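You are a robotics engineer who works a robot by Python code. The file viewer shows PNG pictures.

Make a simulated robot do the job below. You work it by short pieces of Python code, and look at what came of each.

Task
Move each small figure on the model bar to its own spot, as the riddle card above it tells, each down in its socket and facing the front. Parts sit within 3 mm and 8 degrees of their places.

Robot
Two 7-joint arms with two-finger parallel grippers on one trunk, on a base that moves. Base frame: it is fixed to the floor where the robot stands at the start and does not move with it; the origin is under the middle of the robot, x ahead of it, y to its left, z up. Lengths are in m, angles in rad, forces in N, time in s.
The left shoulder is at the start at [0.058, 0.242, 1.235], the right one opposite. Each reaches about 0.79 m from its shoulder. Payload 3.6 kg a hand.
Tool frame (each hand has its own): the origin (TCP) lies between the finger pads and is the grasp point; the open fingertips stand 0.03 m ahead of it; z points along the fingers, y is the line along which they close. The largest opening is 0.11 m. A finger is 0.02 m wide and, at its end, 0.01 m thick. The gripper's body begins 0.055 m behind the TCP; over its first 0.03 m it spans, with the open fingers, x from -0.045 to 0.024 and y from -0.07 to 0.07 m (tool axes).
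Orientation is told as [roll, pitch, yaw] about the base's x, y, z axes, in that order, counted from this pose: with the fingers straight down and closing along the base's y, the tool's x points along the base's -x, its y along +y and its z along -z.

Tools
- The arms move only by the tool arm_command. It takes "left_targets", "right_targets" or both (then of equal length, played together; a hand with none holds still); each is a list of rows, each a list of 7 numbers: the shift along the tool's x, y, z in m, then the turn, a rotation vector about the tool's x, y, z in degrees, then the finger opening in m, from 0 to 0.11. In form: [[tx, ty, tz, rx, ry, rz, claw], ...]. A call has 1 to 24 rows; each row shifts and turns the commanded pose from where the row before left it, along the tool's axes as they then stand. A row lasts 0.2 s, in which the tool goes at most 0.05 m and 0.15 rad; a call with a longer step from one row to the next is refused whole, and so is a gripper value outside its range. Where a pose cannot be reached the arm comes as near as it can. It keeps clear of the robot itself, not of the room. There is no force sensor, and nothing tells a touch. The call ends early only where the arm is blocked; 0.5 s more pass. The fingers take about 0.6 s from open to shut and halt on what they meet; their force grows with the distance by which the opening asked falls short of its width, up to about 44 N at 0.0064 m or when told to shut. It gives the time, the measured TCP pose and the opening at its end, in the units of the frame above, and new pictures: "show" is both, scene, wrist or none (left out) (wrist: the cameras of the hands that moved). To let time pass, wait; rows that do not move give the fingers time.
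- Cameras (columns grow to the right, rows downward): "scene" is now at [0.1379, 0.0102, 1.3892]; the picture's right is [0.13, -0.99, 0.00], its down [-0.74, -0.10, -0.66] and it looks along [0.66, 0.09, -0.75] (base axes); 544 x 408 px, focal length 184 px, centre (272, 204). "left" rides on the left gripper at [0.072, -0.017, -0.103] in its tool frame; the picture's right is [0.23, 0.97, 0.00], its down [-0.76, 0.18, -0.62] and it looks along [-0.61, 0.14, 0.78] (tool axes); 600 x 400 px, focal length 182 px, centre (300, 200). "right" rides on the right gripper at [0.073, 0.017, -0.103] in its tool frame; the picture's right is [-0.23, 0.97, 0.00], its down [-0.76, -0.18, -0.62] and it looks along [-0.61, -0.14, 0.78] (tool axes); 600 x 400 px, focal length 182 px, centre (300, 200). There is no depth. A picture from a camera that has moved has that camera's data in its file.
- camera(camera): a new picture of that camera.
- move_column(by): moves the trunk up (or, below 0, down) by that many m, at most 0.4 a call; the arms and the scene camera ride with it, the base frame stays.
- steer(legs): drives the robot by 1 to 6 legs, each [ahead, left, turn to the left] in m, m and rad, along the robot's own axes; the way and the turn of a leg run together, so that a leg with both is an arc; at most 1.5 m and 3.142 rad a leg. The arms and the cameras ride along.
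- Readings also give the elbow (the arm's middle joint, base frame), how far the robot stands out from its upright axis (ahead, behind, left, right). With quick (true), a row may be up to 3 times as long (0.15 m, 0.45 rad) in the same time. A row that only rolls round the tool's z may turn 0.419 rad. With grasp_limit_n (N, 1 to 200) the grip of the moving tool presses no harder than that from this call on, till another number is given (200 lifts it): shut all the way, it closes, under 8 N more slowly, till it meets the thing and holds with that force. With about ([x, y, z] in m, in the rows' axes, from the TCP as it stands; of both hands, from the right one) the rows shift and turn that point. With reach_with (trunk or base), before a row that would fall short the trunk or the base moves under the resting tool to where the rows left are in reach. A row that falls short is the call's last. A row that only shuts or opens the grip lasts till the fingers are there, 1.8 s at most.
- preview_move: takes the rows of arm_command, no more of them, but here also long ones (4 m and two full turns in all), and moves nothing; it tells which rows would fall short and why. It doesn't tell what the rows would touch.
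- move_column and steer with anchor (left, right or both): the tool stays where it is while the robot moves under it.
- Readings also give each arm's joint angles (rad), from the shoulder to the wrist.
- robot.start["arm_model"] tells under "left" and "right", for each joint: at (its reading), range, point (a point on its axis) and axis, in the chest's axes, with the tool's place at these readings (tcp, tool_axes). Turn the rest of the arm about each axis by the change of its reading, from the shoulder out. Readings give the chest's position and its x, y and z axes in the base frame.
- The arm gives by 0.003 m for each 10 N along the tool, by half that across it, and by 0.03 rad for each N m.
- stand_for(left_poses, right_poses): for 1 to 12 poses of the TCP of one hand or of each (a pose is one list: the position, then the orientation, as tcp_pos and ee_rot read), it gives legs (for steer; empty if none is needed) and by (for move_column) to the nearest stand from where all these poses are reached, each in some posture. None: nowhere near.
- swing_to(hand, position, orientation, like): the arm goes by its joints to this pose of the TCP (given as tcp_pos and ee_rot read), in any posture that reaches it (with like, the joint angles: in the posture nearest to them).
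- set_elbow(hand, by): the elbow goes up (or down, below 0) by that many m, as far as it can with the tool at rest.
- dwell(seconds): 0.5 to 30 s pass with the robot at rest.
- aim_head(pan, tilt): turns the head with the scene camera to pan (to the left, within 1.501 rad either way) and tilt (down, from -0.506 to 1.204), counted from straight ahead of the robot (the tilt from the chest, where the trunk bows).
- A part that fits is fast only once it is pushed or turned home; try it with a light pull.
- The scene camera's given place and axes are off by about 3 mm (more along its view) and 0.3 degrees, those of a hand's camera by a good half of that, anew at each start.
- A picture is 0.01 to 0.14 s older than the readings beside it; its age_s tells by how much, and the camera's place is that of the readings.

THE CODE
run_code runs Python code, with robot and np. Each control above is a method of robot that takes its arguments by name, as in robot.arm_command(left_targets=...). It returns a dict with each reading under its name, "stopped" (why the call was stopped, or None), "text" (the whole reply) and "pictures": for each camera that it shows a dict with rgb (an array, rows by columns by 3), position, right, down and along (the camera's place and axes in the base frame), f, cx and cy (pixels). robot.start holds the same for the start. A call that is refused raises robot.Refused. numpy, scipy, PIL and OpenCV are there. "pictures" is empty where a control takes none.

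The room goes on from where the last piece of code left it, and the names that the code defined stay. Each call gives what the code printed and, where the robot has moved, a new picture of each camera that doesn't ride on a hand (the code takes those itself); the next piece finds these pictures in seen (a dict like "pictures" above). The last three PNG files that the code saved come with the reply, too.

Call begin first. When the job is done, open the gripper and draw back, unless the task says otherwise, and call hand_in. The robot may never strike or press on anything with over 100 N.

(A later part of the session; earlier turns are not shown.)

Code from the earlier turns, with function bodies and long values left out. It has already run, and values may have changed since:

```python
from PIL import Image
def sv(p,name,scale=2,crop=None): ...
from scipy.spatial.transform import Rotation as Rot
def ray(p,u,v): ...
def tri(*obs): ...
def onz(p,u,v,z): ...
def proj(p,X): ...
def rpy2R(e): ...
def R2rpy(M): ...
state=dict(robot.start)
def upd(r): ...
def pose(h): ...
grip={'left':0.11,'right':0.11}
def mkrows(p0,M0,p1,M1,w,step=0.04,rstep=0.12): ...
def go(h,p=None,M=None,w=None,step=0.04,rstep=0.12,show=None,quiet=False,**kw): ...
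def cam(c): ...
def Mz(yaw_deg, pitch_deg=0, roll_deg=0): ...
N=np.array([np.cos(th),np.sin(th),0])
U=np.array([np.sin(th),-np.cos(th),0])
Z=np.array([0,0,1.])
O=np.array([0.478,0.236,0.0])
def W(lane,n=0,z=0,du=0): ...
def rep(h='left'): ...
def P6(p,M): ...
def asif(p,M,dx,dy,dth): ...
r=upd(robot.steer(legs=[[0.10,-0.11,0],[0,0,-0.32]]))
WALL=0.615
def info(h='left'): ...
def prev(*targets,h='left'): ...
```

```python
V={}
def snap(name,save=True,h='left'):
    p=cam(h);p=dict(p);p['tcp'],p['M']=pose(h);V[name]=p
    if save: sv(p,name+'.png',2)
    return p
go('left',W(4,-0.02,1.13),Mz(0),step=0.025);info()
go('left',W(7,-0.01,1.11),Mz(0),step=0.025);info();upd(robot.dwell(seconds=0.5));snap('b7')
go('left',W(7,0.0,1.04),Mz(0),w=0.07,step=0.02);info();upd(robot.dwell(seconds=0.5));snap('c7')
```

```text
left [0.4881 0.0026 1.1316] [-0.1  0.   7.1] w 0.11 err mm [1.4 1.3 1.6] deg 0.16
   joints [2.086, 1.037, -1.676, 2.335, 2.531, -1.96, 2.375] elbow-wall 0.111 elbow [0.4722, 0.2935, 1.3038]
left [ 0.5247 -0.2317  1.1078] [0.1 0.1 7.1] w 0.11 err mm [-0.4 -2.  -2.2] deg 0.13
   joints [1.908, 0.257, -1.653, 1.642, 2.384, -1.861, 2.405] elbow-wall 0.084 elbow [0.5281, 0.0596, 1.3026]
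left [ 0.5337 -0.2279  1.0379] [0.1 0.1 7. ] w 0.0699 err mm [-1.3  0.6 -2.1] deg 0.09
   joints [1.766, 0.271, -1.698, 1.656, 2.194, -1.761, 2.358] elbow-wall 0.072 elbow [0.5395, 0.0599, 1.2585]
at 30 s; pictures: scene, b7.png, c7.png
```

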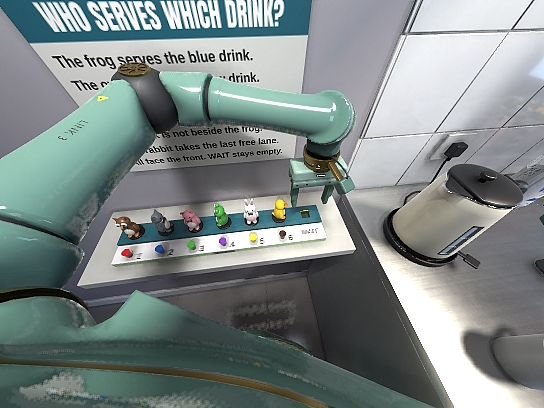

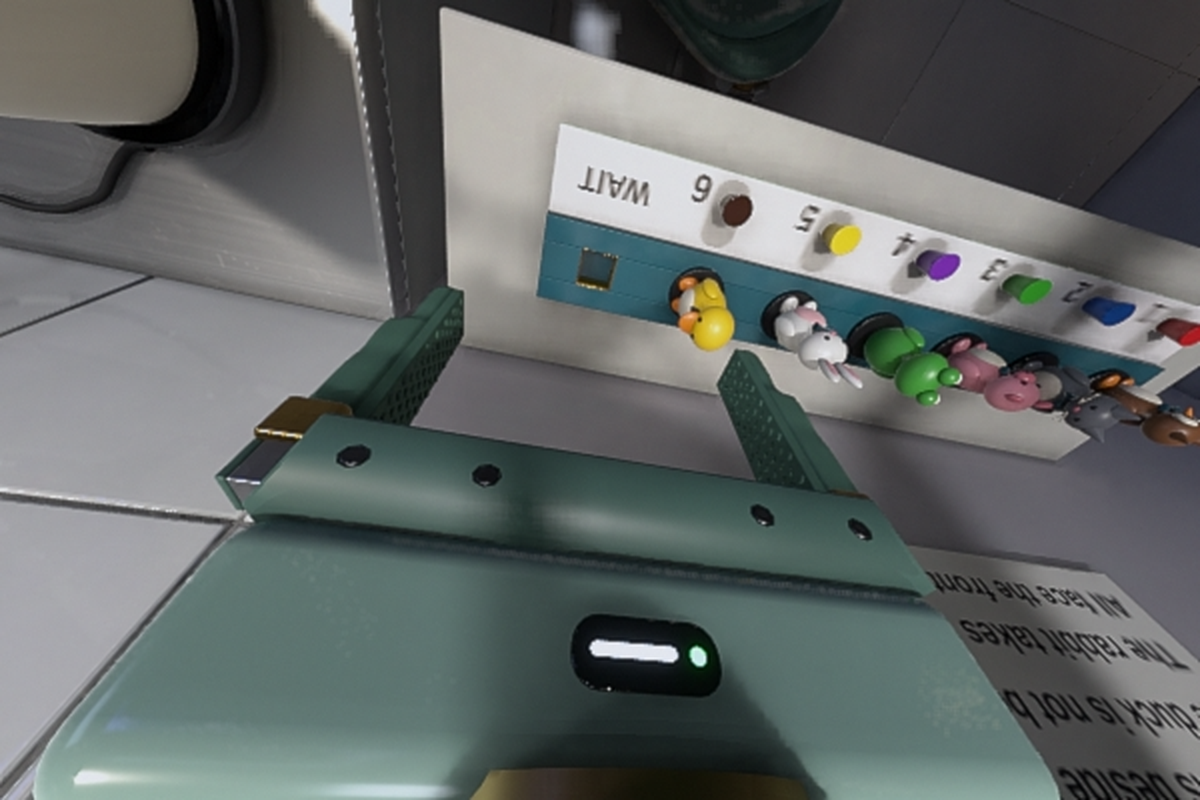

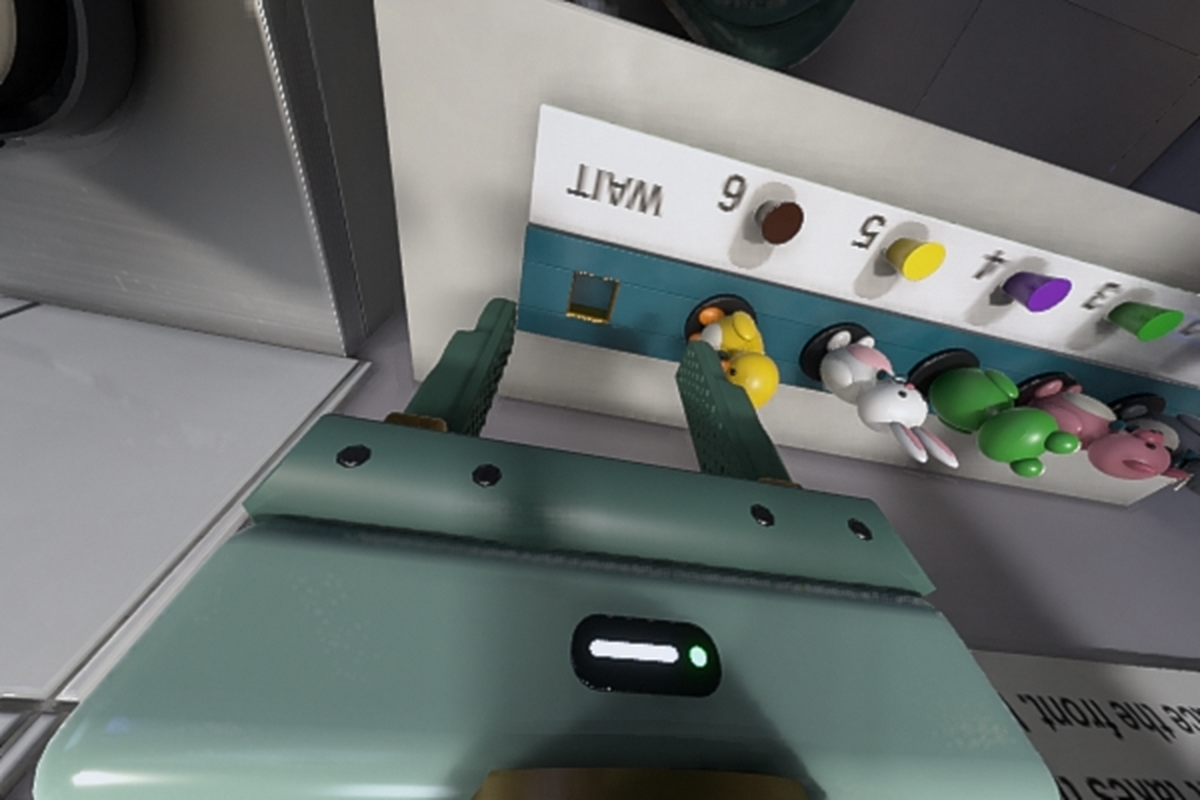

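```python
go('left',W(7,-0.01,1.13),Mz(0),step=0.025);info()
r=upd(robot.steer(legs=[[-0.028,-0.013,0]]));print(state['robot x, y, heading'],state['left_tcp_pos']);info()
def fine(p,M,h='left',tol=0.0004,it=3,w=None,quiet=False):
    for i in range(it):
        p1,M1=pose(h)
        if np.linalg.norm(p1-p)<tol and Rot.from_matrix(M.T@M1).magnitude()<0.004: break
        go(h,p,M,w,quiet=True)
    p1,M1=pose(h)
    if not quiet: print('fine',i,'err mm n,u,z',(np.array([N,U,Z])@(p1-p)*1000).round(1),'rot',np.degrees(Rot.from_matrix(M1@M.T).as_rotvec()).round(2),'w',state[h+'_width'])
V={}
go('left',W(7,0.0,1.09),Mz(0),w=0.11,step=0.02);fine(W(7,0.0,1.09),Mz(0));info();snap('d7')
go('left',W(6,0.0,1.09),Mz(0),step=0.02);fine(W(6,0.0,1.09),Mz(0));info();snap('d6')
go('left',W(5,0.0,1.09),Mz(0),step=0.02);fine(W(5,0.0,1.09),Mz(0));info();snap('d5')
```

```text
left [ 0.5258 -0.2295  1.1298] [0.1 0.1 7. ] w 0.0699 err mm [ 0.7  0.2 -0.2] deg 0.09
   joints [2.002, 0.26, -1.658, 1.639, 2.477, -1.878, 2.402] elbow-wall 0.08 elbow [0.5311, 0.0604, 1.3178]
[0.0692, -0.1116, -0.31] [0.4947, -0.2327, 1.1279]
   joints [2.002, 0.262, -1.66, 1.642, 2.475, -1.876, 2.402] elbow-wall 0.115 elbow [0.4966, 0.0555, 1.3165]
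left [ 0.5352 -0.2281  1.0912] [0.1 0.3 7. ] w 0.1102 err mm [0.2 0.4 1.2] deg 0.35
fine 2 err mm n,u,z [ 0.1 -0.3  0.1] rot [-0.43  0.24  0.05] w 0.1102
   joints [1.868, 0.281, -1.674, 1.545, 2.337, -1.838, 2.271] elbow-wall 0.105 elbow [0.5069, 0.0589, 1.2886]
left [ 0.5257 -0.1506  1.0894] [0.1 0.1 6.9] w 0.1102 err mm [ 0.2  0.5 -0.6] deg 0.11
fine 2 err mm n,u,z [-0.4  1.4 -0.8] rot [ 0.11  0.07 -0.07] w 0.1102
   joints [1.902, 0.524, -1.7, 1.824, 2.328, -1.822, 2.292] elbow-wall 0.098 elbow [0.5047, 0.1338, 1.293]
left [ 0.5133 -0.0698  1.088 ] [-0.3  0.   7. ] w 0.1102 err mm [-2.7  3.9 -2. ] deg 0.35
fine 2 err mm n,u,z [ 1.2 -0.7 -0.5] rot [ 0.14 -0.21 -0.01] w 0.1102
   joints [1.904, 0.778, -1.698, 2.046, 2.313, -1.852, 2.278] elbow-wall 0.107 elbow [0.485, 0.217, 1.2906]
at 42 s; pictures: scene, d7.png, d6.png, d5.png
```

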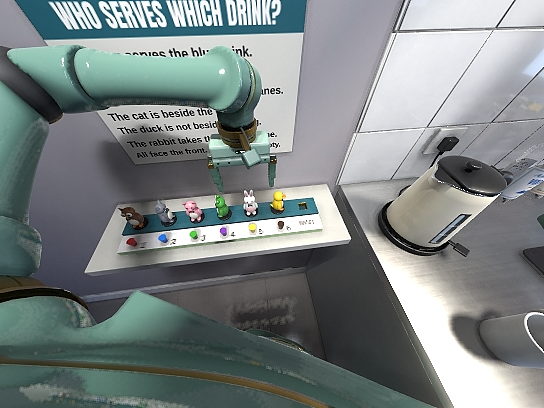

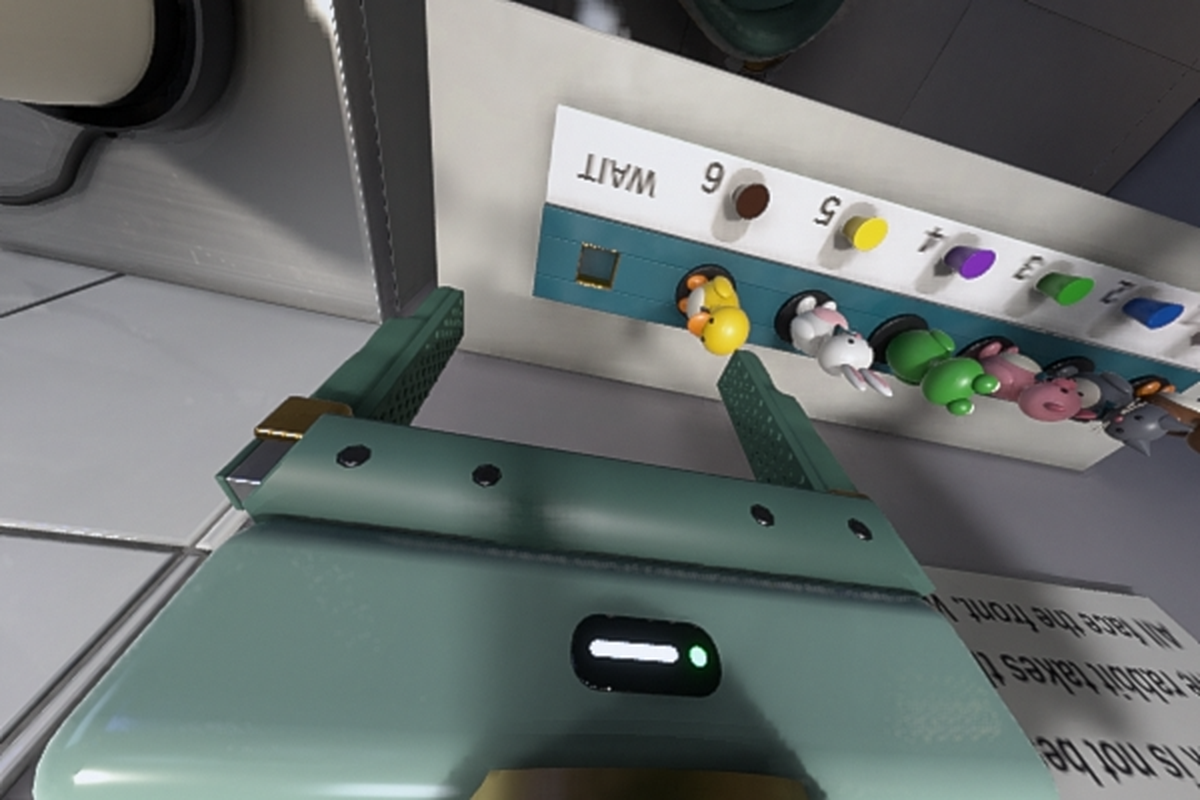

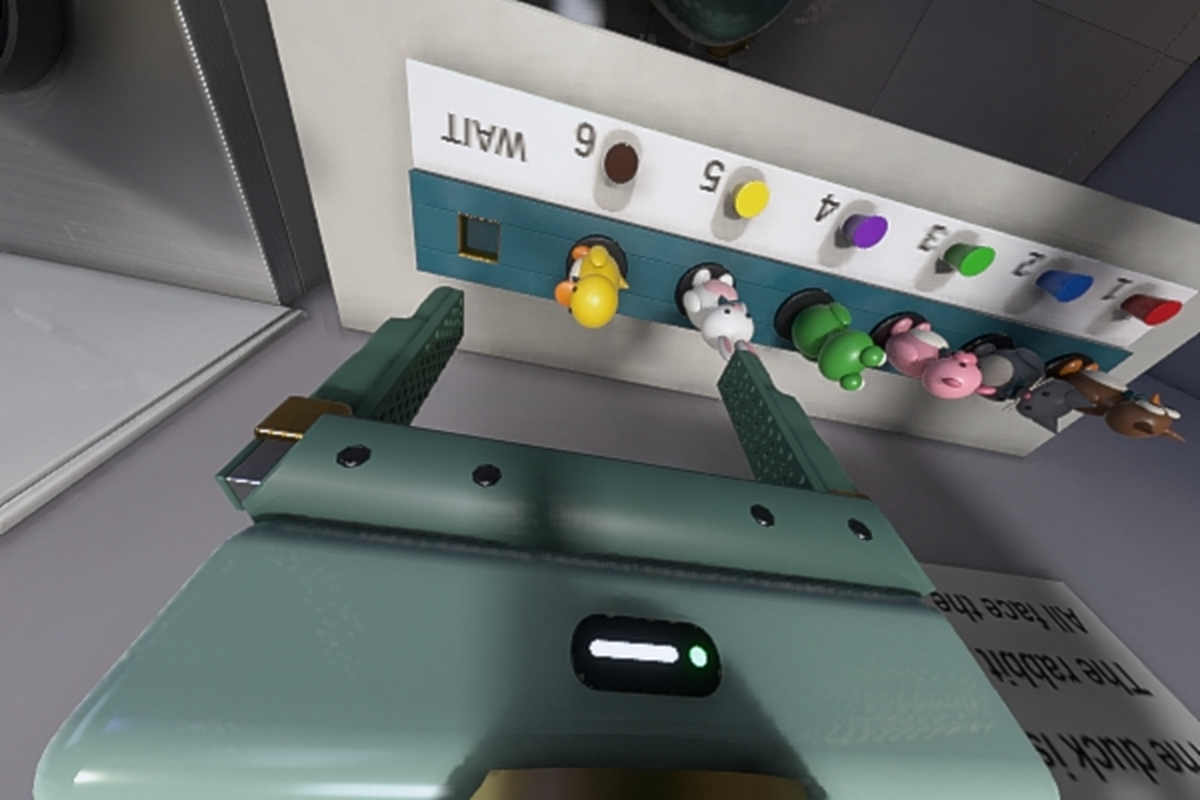

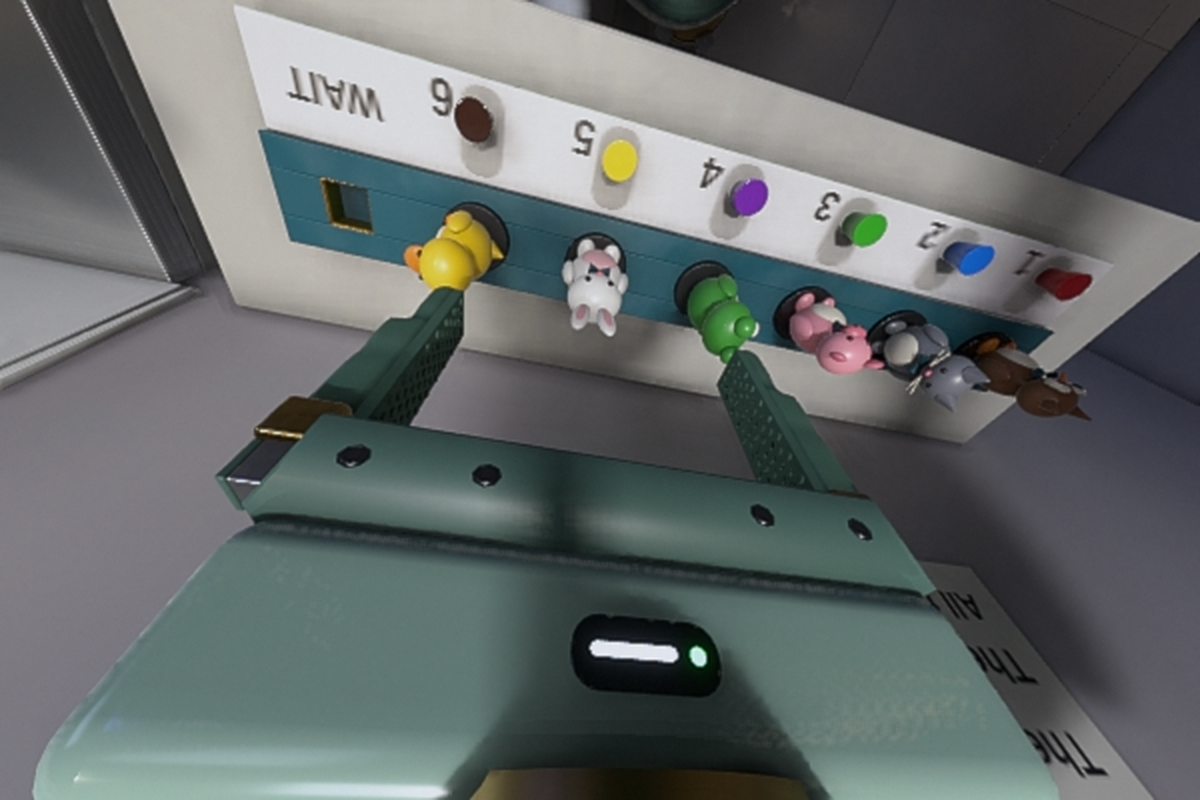

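```python
for l in (4,3,2,1):
    go('left',W(l,0.0,1.09),Mz(0),step=0.015);upd(robot.dwell(seconds=0.5));info();snap('d%d'%l)
```

```text
left [0.5052 0.0032 1.0906] [0.  0.3 7. ] w 0.1102 err mm [-1.3 -0.5  0.6] deg 0.29
   joints [1.936, 1.045, -1.71, 2.203, 2.34, -1.901, 2.197] elbow-wall 0.137 elbow [0.4465, 0.287, 1.278]
left [0.4975 0.0803 1.0897] [0.  0.2 6.9] w 0.1102 err mm [ 0.5 -0.9 -0.3] deg 0.18
   joints [1.951, 1.321, -1.709, 2.288, 2.367, -1.99, 2.059] elbow-wall 0.188 elbow [0.3872, 0.3471, 1.2606]
left [0.4875 0.1581 1.089 ] [0.  0.2 7. ] w 0.1102 err mm [-0.  -0.5 -1. ] deg 0.18
   joints [1.95, 1.592, -1.674, 2.306, 2.405, -2.105, 1.88] elbow-wall 0.254 elbow [0.3162, 0.3894, 1.2397]
left [0.4781 0.2373 1.0926] [-0.1 -0.3  7. ] w 0.1102 err mm [0.1 1.3 2.6] deg 0.37
   joints [1.943, 1.82, -1.606, 2.246, 2.45, -2.229, 1.67] elbow-wall 0.314 elbow [0.2529, 0.4096, 1.2192]
at 51 s; pictures: scene, d3.png, d2.png, d1.png
```

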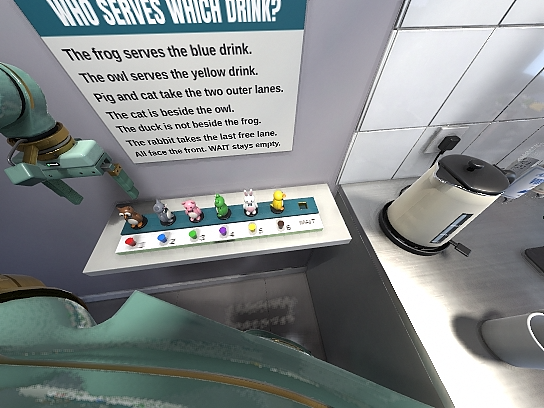

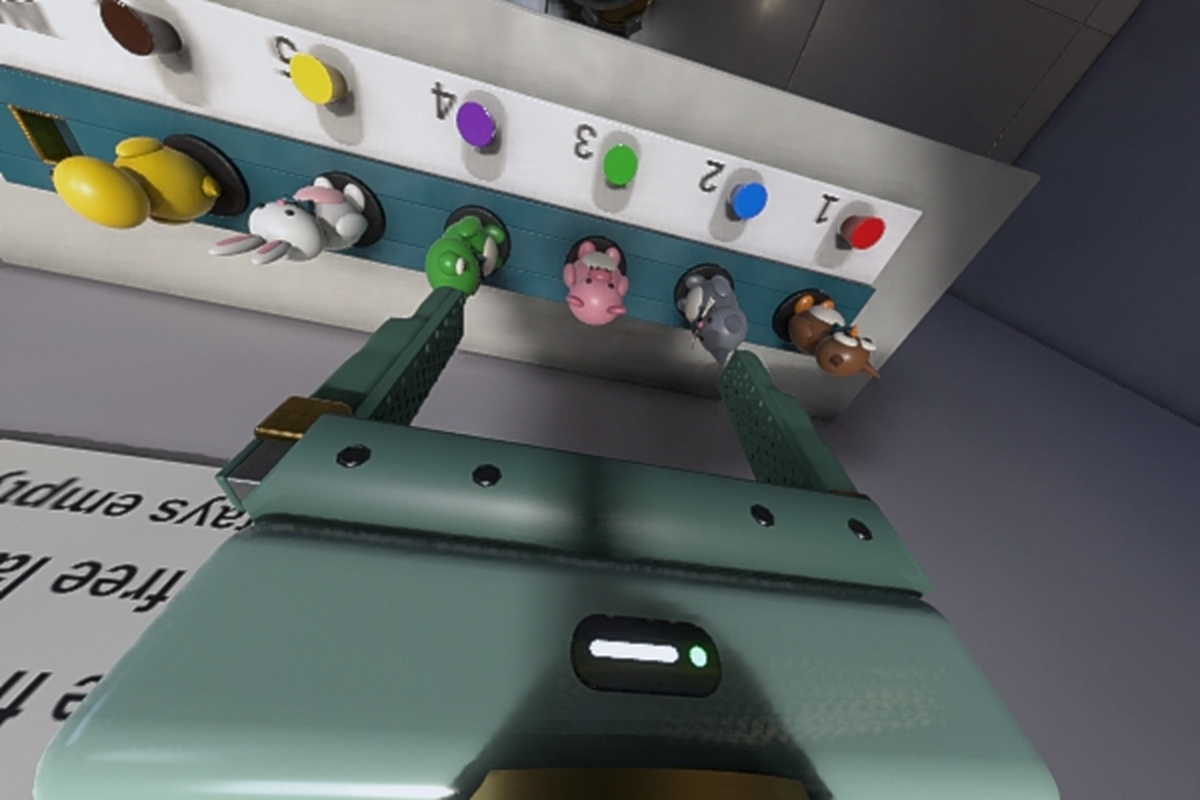

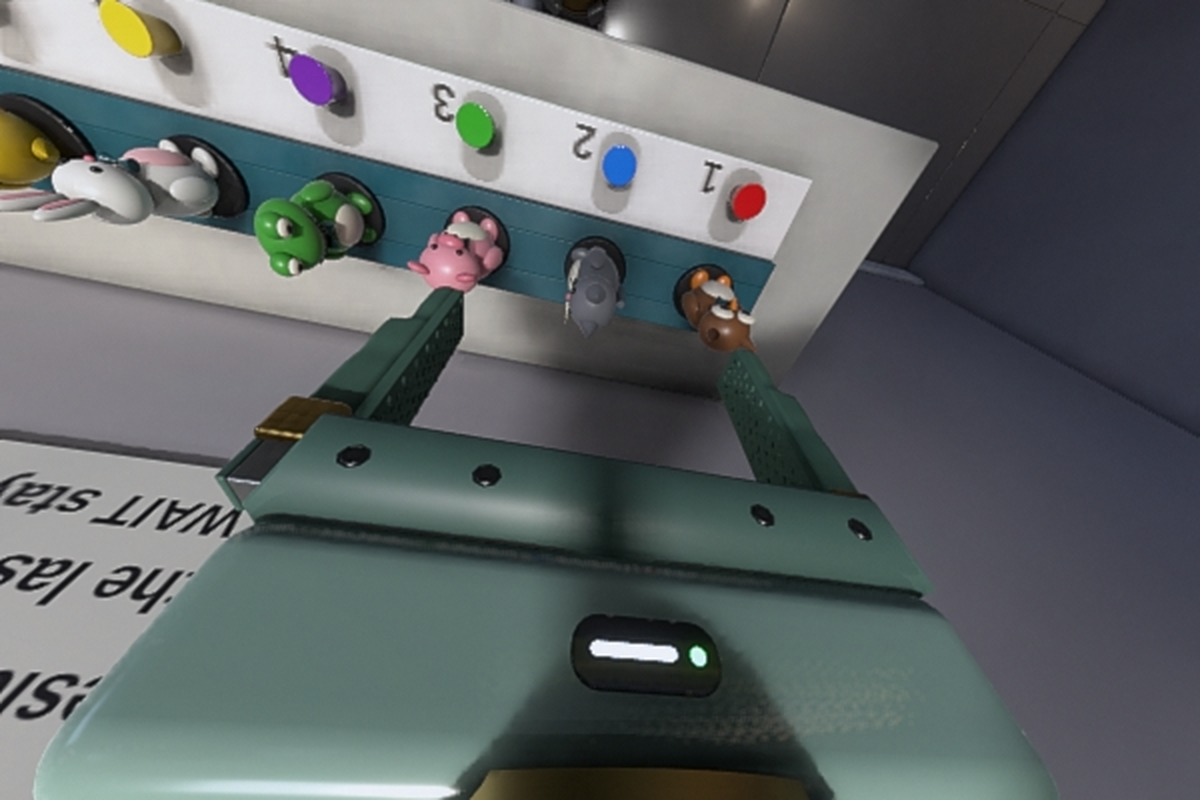

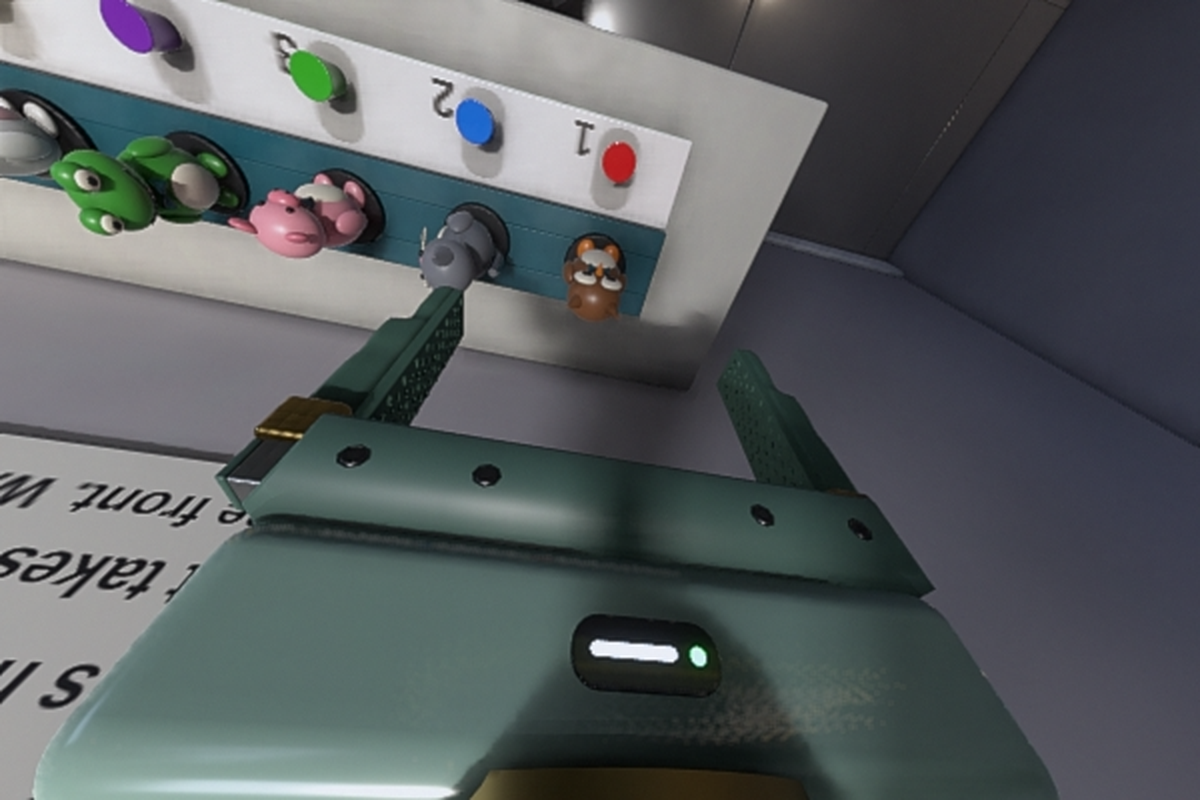

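```python
go('left',W(2,-0.02,1.11),Mz(-45),step=0.02);upd(robot.dwell(seconds=0.5));info();snap('e2m45',False)
go('left',W(2,-0.02,1.11),Mz(-90),step=0.02);upd(robot.dwell(seconds=0.5));info();snap('e2m90')
go('left',W(4,-0.02,1.11),Mz(-90),step=0.02);upd(robot.dwell(seconds=0.5));info();snap('e4m90')
go('left',W(4,-0.02,1.11),Mz(40),step=0.02);upd(robot.dwell(seconds=0.5));info();snap('e4p40',False)
go('left',W(6,-0.02,1.11),Mz(40),step=0.02);upd(robot.dwell(seconds=0.5));info();snap('e6p40')
go('left',W(6,-0.02,1.11),Mz(0),step=0.02);upd(robot.dwell(seconds=0.5));info();snap('e6',False)
for l in (6,5,4,3,2,1):
    print(l,prev((W(6,-0.04,1.08),Mz(0,-40)),(W(l,-0.04,1.06),Mz(0,-40))))
```

```text
left [0.4675 0.1572 1.1095] [  0.    0.2 -38.3] w 0.1102 err mm [-0.2  1.1 -0.5] deg 0.37
   joints [1.95, 1.618, -1.543, 2.367, 2.574, -2.234, 1.22] elbow-wall 0.257 elbow [0.3127, 0.3926, 1.2327]
left [0.4667 0.1553 1.1107] [ -0.1   0.  -83.4] w 0.1102 err mm [-1.  -0.8  0.7] deg 0.37
   joints [1.916, 1.613, -1.51, 2.367, 2.574, -2.232, 0.438] elbow-wall 0.256 elbow [0.3136, 0.392, 1.2335]
left [0.4879 0.0024 1.1091] [ -0.2   0.1 -83.1] w 0.1102 err mm [ 1.2  1.1 -0.9] deg 0.25
   joints [1.854, 1.052, -1.534, 2.253, 2.443, -2.037, 0.766] elbow-wall 0.137 elbow [0.4463, 0.2885, 1.2694]
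left [4.8760e-01 3.0000e-04 1.1116e+00] [ 0.1  0.1 47. ] w 0.1102 err mm [ 0.9 -1.   1.6] deg 0.13
   joints [2.224, 1.009, -1.958, 2.255, 2.391, -1.761, 2.852] elbow-wall 0.148 elbow [0.4349, 0.2883, 1.3259]
left [ 0.5041 -0.1538  1.1101] [ 0.3 -0.1 46.8] w 0.1102 err mm [-1.6 -0.3  0.1] deg 0.43
   joints [2.117, 0.483, -1.892, 1.88, 2.405, -1.628, 2.916] elbow-wall 0.113 elbow [0.4896, 0.1292, 1.3499]
left [ 0.507  -0.1552  1.1103] [-0.1 -0.2  7.4] w 0.1102 err mm [ 1.3 -1.7  0.3] deg 0.44
   joints [2.007, 0.51, -1.758, 1.878, 2.382, -1.763, 2.318] elbow-wall 0.105 elbow [0.4971, 0.1367, 1.3219]
6 every row is in reach
5 left hand would fall short: row 2 (row 2: joint 7 at its end (1 is at the shoulder); short by 0.026 m and 0.0 rad; another posture of the arm reaches the last pose; with reach_with the robot looks for a place from which the rows are in reach)
4 left hand would fall short: row 2 (row 2: joint 7 at its end (1 is at the shoulder); short by 0.092 m and 0.0 rad; the last pose is in reach with the trunk moved by 0.1 m; with reach_with the robot looks for a place from which the rows are in reach)
3 left hand would fall short: row 2 (row 2: joint 4, 7 at its end (1 is at the shoulder); short by 0.164 m and 0.0 rad; the last pose is in reach with the trunk moved by 0.15 m; with reach_with the robot looks for a place from which the rows are in reach)
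2 left hand would fall short: row 2 (row 2: joint 4, 7 at its end (1 is at the shoulder); short by 0.238 m and 0.0 rad; the last pose is in reach with the trunk moved by 0.2 m; with reach_with the robot looks for a place from which the rows are in reach)
1 left hand would fall short: row 2 (row 2: joint 4, 7 at its end (1 is at the shoulder); short by 0.313 m and 0.0 rad; the last pose is in reach with the trunk moved by 0.15 m; with reach_with the robot looks for a place from which the rows are in reach)
at 67 s; pictures: scene, e2m90.png, e4m90.png, e6p40.png
```

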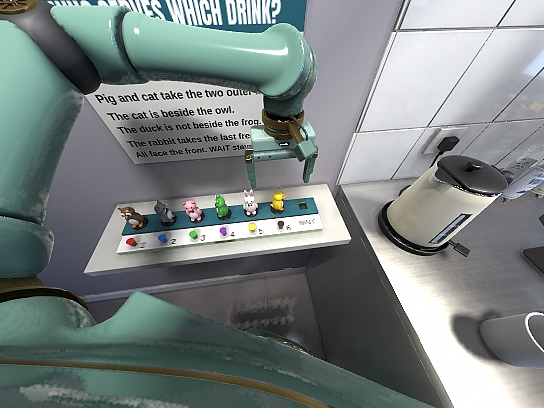

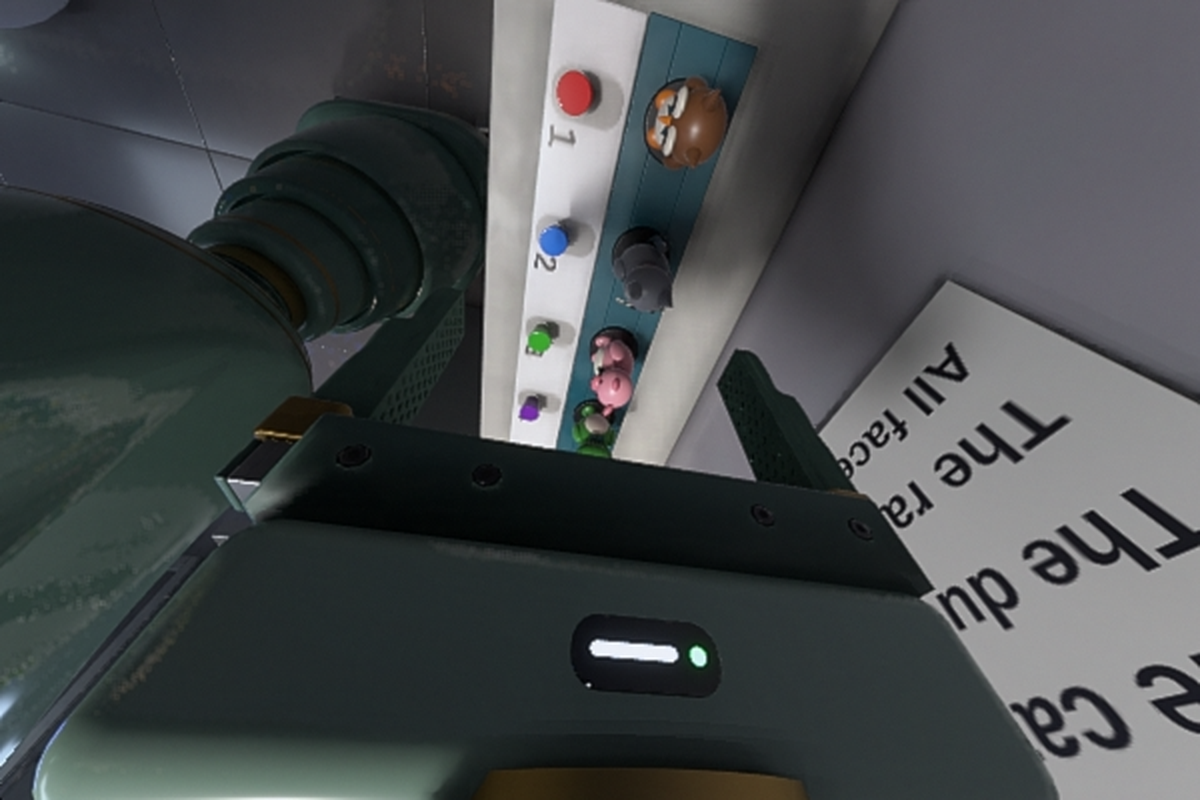

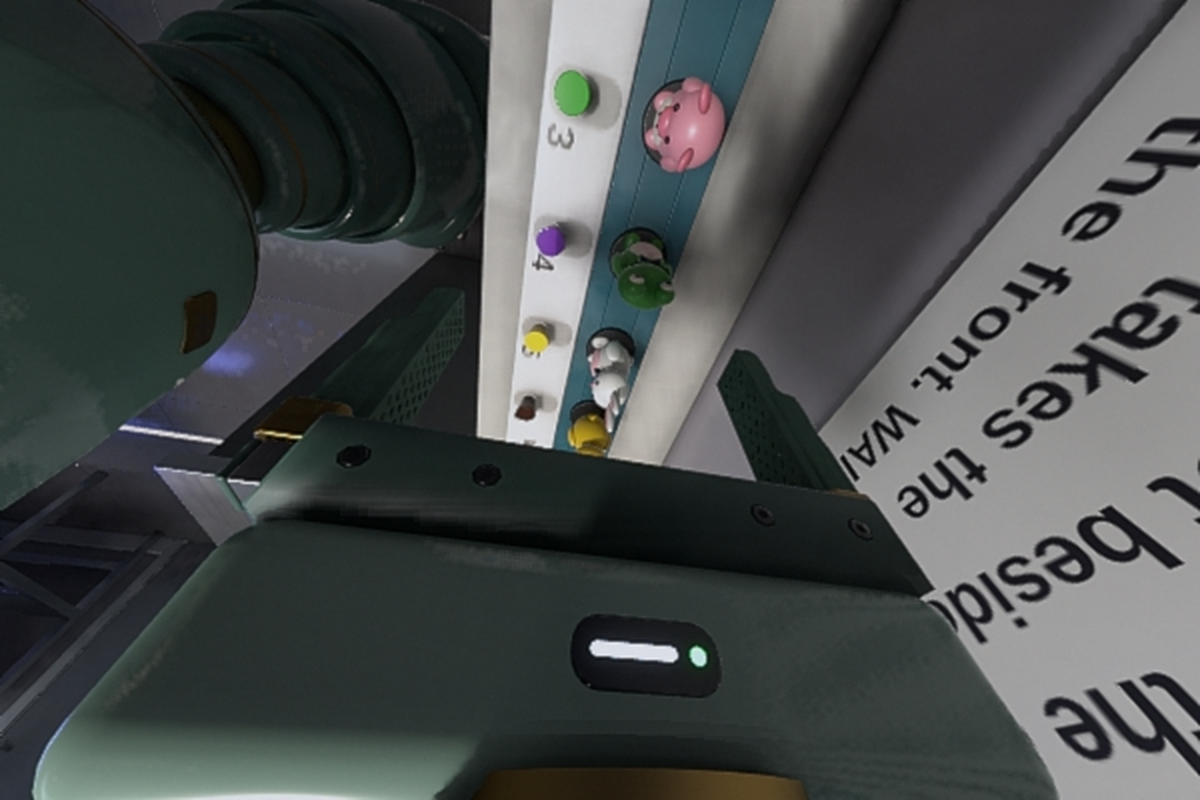

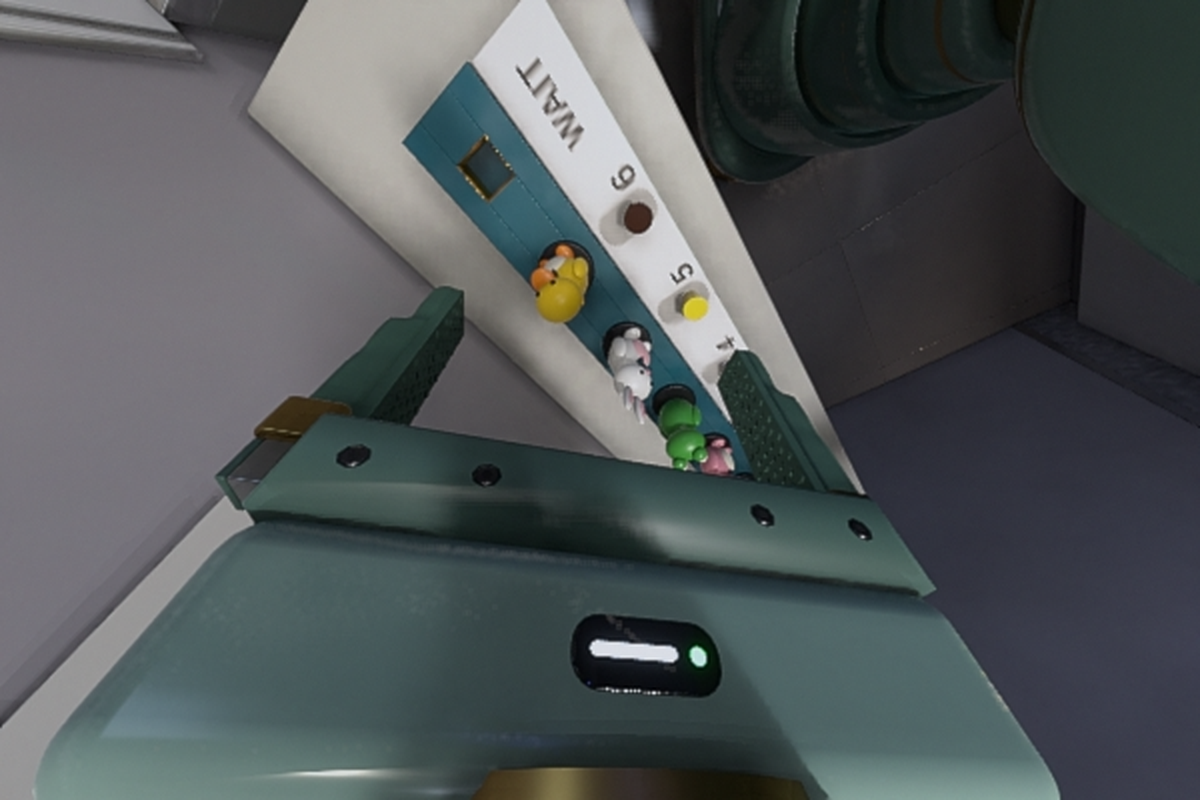

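```python
print(prev((W(6,-0.04,1.09),Mz(-10,-40)),(W(6,-0.03,1.04),Mz(-10,-45))))
go('left',W(6,-0.04,1.09),Mz(0,-40),step=0.02);info()
go('left',W(6,-0.035,1.045),Mz(0,-40),step=0.015);upd(robot.dwell(seconds=0.5));info();p=snap('f6')
im=Image.fromarray(p['rgb']).crop((150,50,600,300)).rotate(180).resize((1800,1000),Image.LANCZOS);im.save('f6z.png')
```

```text
every row is in reach
left [ 0.486  -0.1557  1.0892] [  0.3 -40.3   6.5] w 0.1102 err mm [ 0.2  0.3 -0.8] deg 0.46
   joints [2.173, 0.229, -2.018, 2.234, 1.878, -1.873, 3.014] elbow-wall 0.135 elbow [0.4765, 0.0571, 1.3757]
left [ 0.4902 -0.154   1.0461] [  0.  -40.2   6.9] w 0.1102 err mm [-0.6  1.4  1.1] deg 0.25
   joints [2.279, 0.061, -2.269, 2.217, 1.696, -1.517, 3.016] elbow-wall 0.168 elbow [0.4489, 0.013, 1.3992]
at 70 s; pictures: scene, f6.png, f6z.png
```

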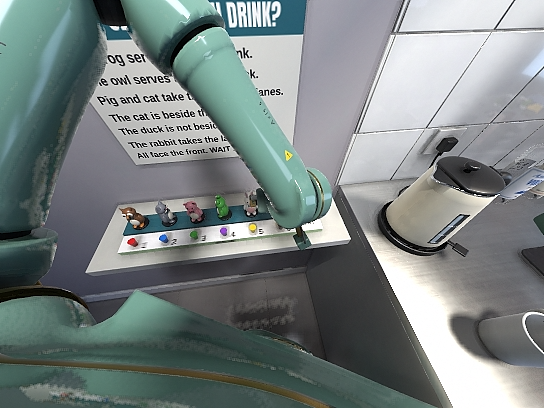

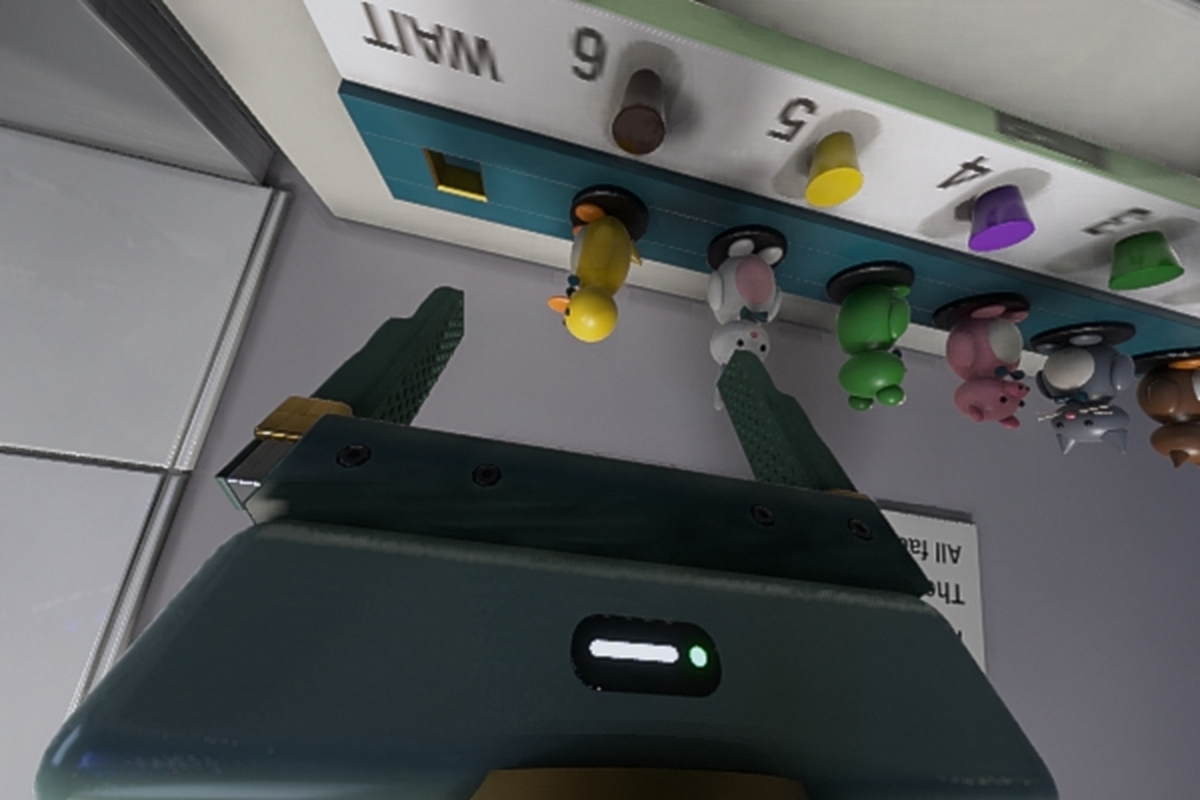

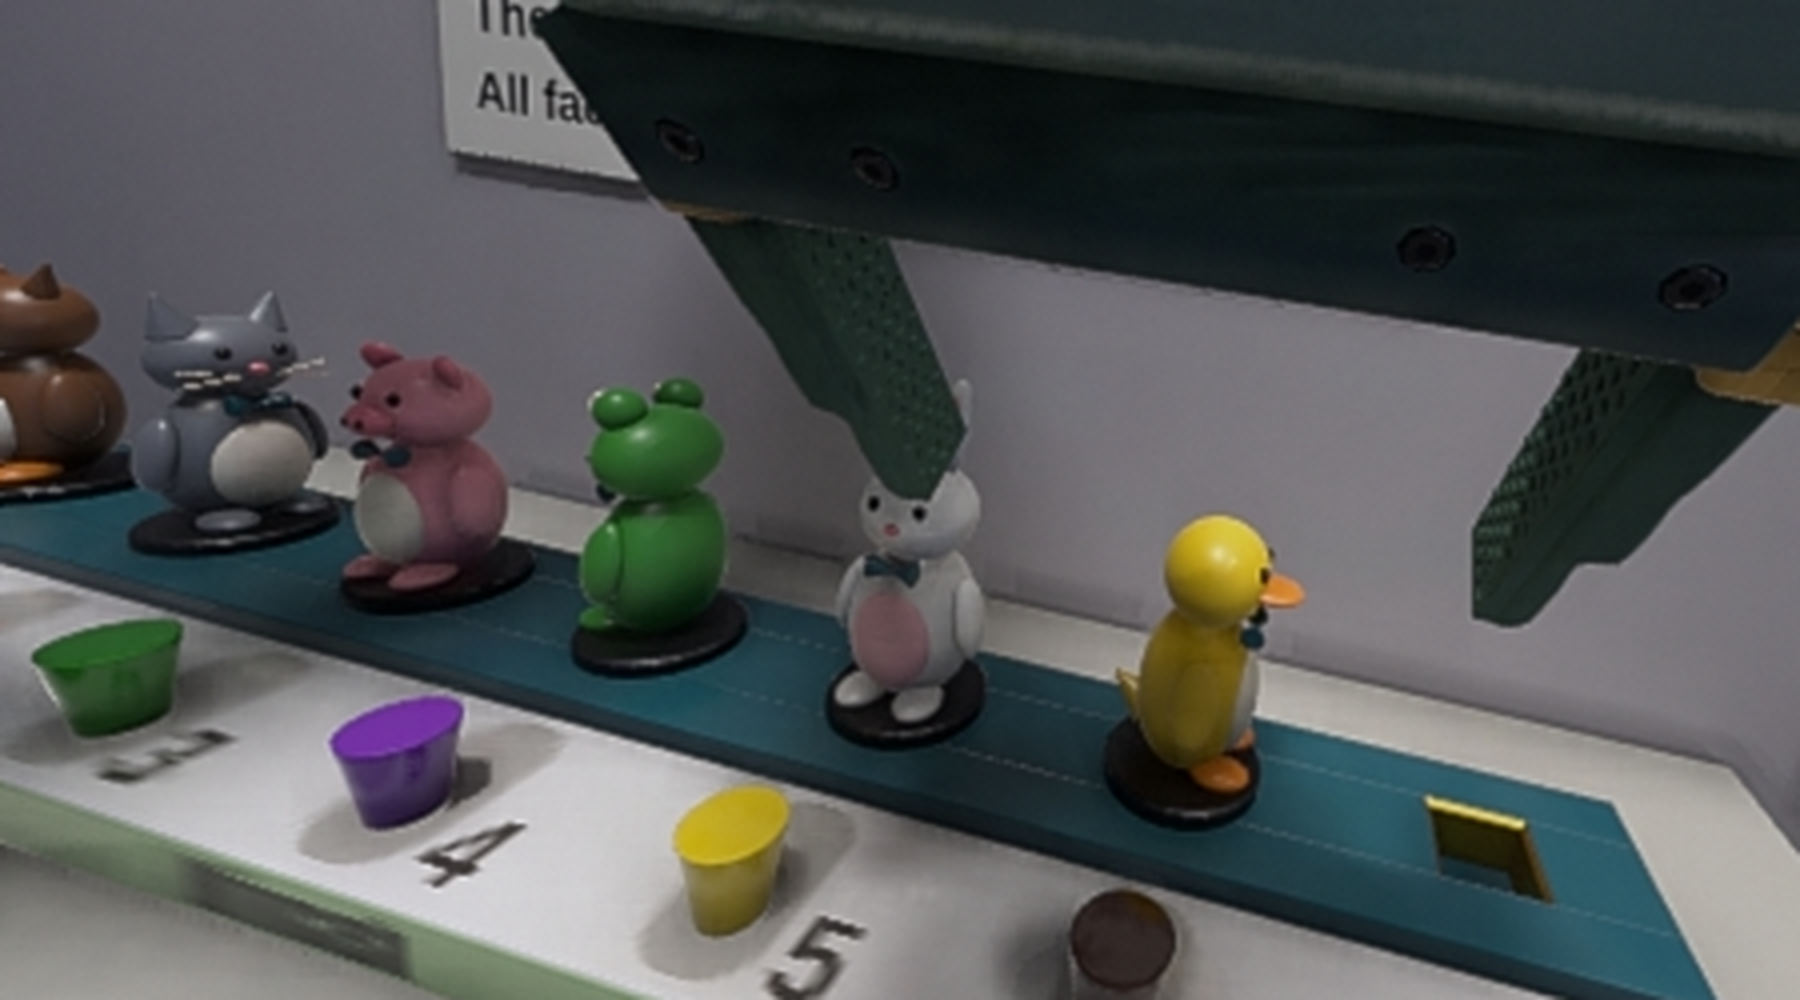

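```python
go('left',W(6,-0.04,1.10),Mz(0,-40),step=0.015)
go('left',W(6,-0.02,1.11),Mz(0),step=0.015);info()
def B(x): 
    x=np.asarray(x)-O; return np.array([x@U,x@N,x[2]])
man={
'whiteFR':{'d7':(559,104),'d6':(406,59),'d5':(234,6)},
'tealBR':{'d7':(533,295),'d6':(417,269),'d5':(290,240),'e6p40':(403,143),'f6':(394,198)},
'sFR':{'d7':(583,243),'d6':(459,213),'d5':(320,178),'e6p40':(486,135),'f6':(425,148)},
'sFL':{'d7':(619,252),'d6':(499,222),'d5':(369,189),'e6p40':(515,176),'f6':(481,165)},
'sBL':{'d7':(611,290),'d6':(498,265),'d5':(373,235),'e6p40':(490,202),'f6':(488,202)},
'sBR':{'d7':(577,282),'d6':(460,255),'d5':(329,224),'e6p40':(458,165),'f6':(438,190)},
'shBR':{'d6':(341,327),'d5':(237,306),'e6p40':(247,112),'f6':(334,216)},
'shBL':{'d7':(1085,469),'d6':(1026,455),'d5':(965,442),'d1':(690,389)},
'shFL':{'d1':(828,103),'d2':(938,143),'d3':(1040,176)},
'whiteFL':{'d1':(692,141),'d2':(812,180),'d3':(922,211),'d5':(1112,266)},
'tealBL':{'d1':(640,316),'e2m90':(757,46)},
'red':{'d1':(619,162),'d2':(748,201),'d3':(866,232),'e2m90':(574,93)},
'blue':{'d1':(474,121),'d2':(619,165),'d3':(749,200),'e2m90':(553,240)},
'green':{'d1':(312,76),'d2':(474,124),'d3':(620,164),'e4m90':(572,93)},
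'yellow':{'d3':(312,78),'d5':(620,161),'d6':(751,199),'d7':(868,233),'f6':(835,186),'e6p40':(694,307)},
'brown':{'d5':(473,119),'d6':(621,163),'d7':(752,201),'f6':(638,130),'e6p40':(638,218)},
'duckhead':{'d5':(448,264),'d6':(594,302),'d7':(726,331),'f6':(591,315),'e6p40':(560,299)},
'rabbit ear':{'d7':(891,394),'d3':(210,250),'f6':(718,409)},
}
for k,d in man.items():
    x,e=tri(*[(V[n],u/2,v/2) for n,(u,v) in d.items()]);print(k,(B(x)*1000).round(1),np.array(e)*1000)
for n,p in V.items():
    print(n,(p['M'].T@(p['position']-p['tcp'])).round(4),(p['M'].T@p['along']).round(4),(p['M'].T@p['right']).round(4))
```

```text
left [ 0.4869 -0.1561  1.1005] [  0.  -40.1   6.9] w 0.1102 err mm [ 1.1 -0.1  0.5] deg 0.13
left [ 0.5041 -0.1548  1.1094] [-0.2  0.2  7.2] w 0.1102 err mm [-1.6 -1.3 -0.6] deg 0.36
   joints [2.206, 0.449, -2.018, 1.878, 2.423, -1.491, 2.128] elbow-wall 0.125 elbow [0.4788, 0.1234, 1.3741]
whiteFR [508.9 -71.3 938. ] [0.4 0.6 0.3]
tealBR [509.   36.2 944.5] [0.6 0.7 0.1 1.  0.3]
sFR [481.2  -6.  944.8] [0.9 0.8 0.5 1.3 0.9]
sFL [456.2  -5.4 944.1] [1.6 1.1 1.2 1.  1.3]
sBL [455.8  20.  944.8] [1.  1.4 0.8 2.4 0.5]
sBR [480.9  19.2 945.9] [0.4 0.8 0.7 1.3 0.5]
shBR [583.4 110.7 919.6] [1.1 0.7 1.  0.2]
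shBL [-115.   110.4  917.1] [0.2 0.3 0.4 0.6]
shFL [-114.7 -106.8  915.4] [0.5 0.9 0.5]
whiteFL [-38.3 -71.2 936.4] [0.6 0.8 0.4 0.7]
tealBL [-37.9  34.7 950.7] [0.7 0.7]
red [  2.1 -53.8 955.2] [0.9 0.8 0.3 0.7]
blue [ 80.1 -53.9 955.3] [0.3 0.7 0.1 0.7]
green [157.9 -53.2 955.7] [0.4 1.  0.6 1.6]
yellow [313.9 -54.1 956. ] [0.2 0.6 0.4 1.1 1.  0.6]
brown [391.5 -54.3 957.4] [0.6 0.6 0.8 0.2 1. ]
duckhead [ 392.2    6.7 1001.5] [1.3 1.7 0.8 0.3 1.3]
rabbit ear [ 318.7    5.4 1039.7] [5.4 0.4 5.5]
d7 [ 0.0732 -0.018  -0.1019] [-0.6067  0.1409  0.7824] [ 0.2242  0.9745 -0.0017]
d6 [ 0.072  -0.0164 -0.1034] [-0.6051  0.1392  0.7838] [0.2261 0.9741 0.0016]
d5 [ 0.0747 -0.0179 -0.1034] [-0.6074  0.1406  0.7818] [0.2255 0.9742 0.    ]
d4 [ 0.073  -0.0164 -0.104 ] [-0.6067  0.1421  0.7821] [ 0.2255  0.9742 -0.0021]
d3 [ 0.074  -0.0172 -0.1038] [-0.6061  0.1413  0.7828] [ 2.259e-01  9.742e-01 -9.000e-04]
d2 [ 0.0732 -0.0177 -0.1044] [-0.6062  0.1412  0.7826] [ 2.262e-01  9.741e-01 -5.000e-04]
d1 [ 0.0739 -0.0161 -0.1044] [-0.6066  0.1416  0.7824] [ 2.265e-01  9.740e-01 -7.000e-04]
e2m45 [ 0.0724 -0.0196 -0.1046] [-0.6071  0.14    0.7822] [2.247e-01 9.744e-01 2.000e-04]
e2m90 [ 0.0729 -0.0183 -0.1029] [-0.6097  0.1417  0.7798] [2.273e-01 9.738e-01 8.000e-04]
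e4m90 [ 0.0726 -0.0164 -0.1033] [-0.6067  0.1413  0.7823] [2.271e-01 9.738e-01 1.000e-04]
e4p40 [ 0.0731 -0.0164 -0.1023] [-0.6049  0.1417  0.7835] [ 2.271e-01  9.739e-01 -8.000e-04]
e6p40 [ 0.0737 -0.0153 -0.1031] [-0.6082  0.1408  0.7813] [ 0.2255  0.9742 -0.    ]
e6 [ 0.073  -0.0159 -0.1022] [-0.6067  0.1438  0.7818] [ 0.2286  0.9736 -0.0016]
f6 [ 0.0736 -0.0176 -0.1039] [-0.6064  0.1408  0.7826] [2.270e-01 9.738e-01 6.000e-04]
at 73 s; pictures: scene
```

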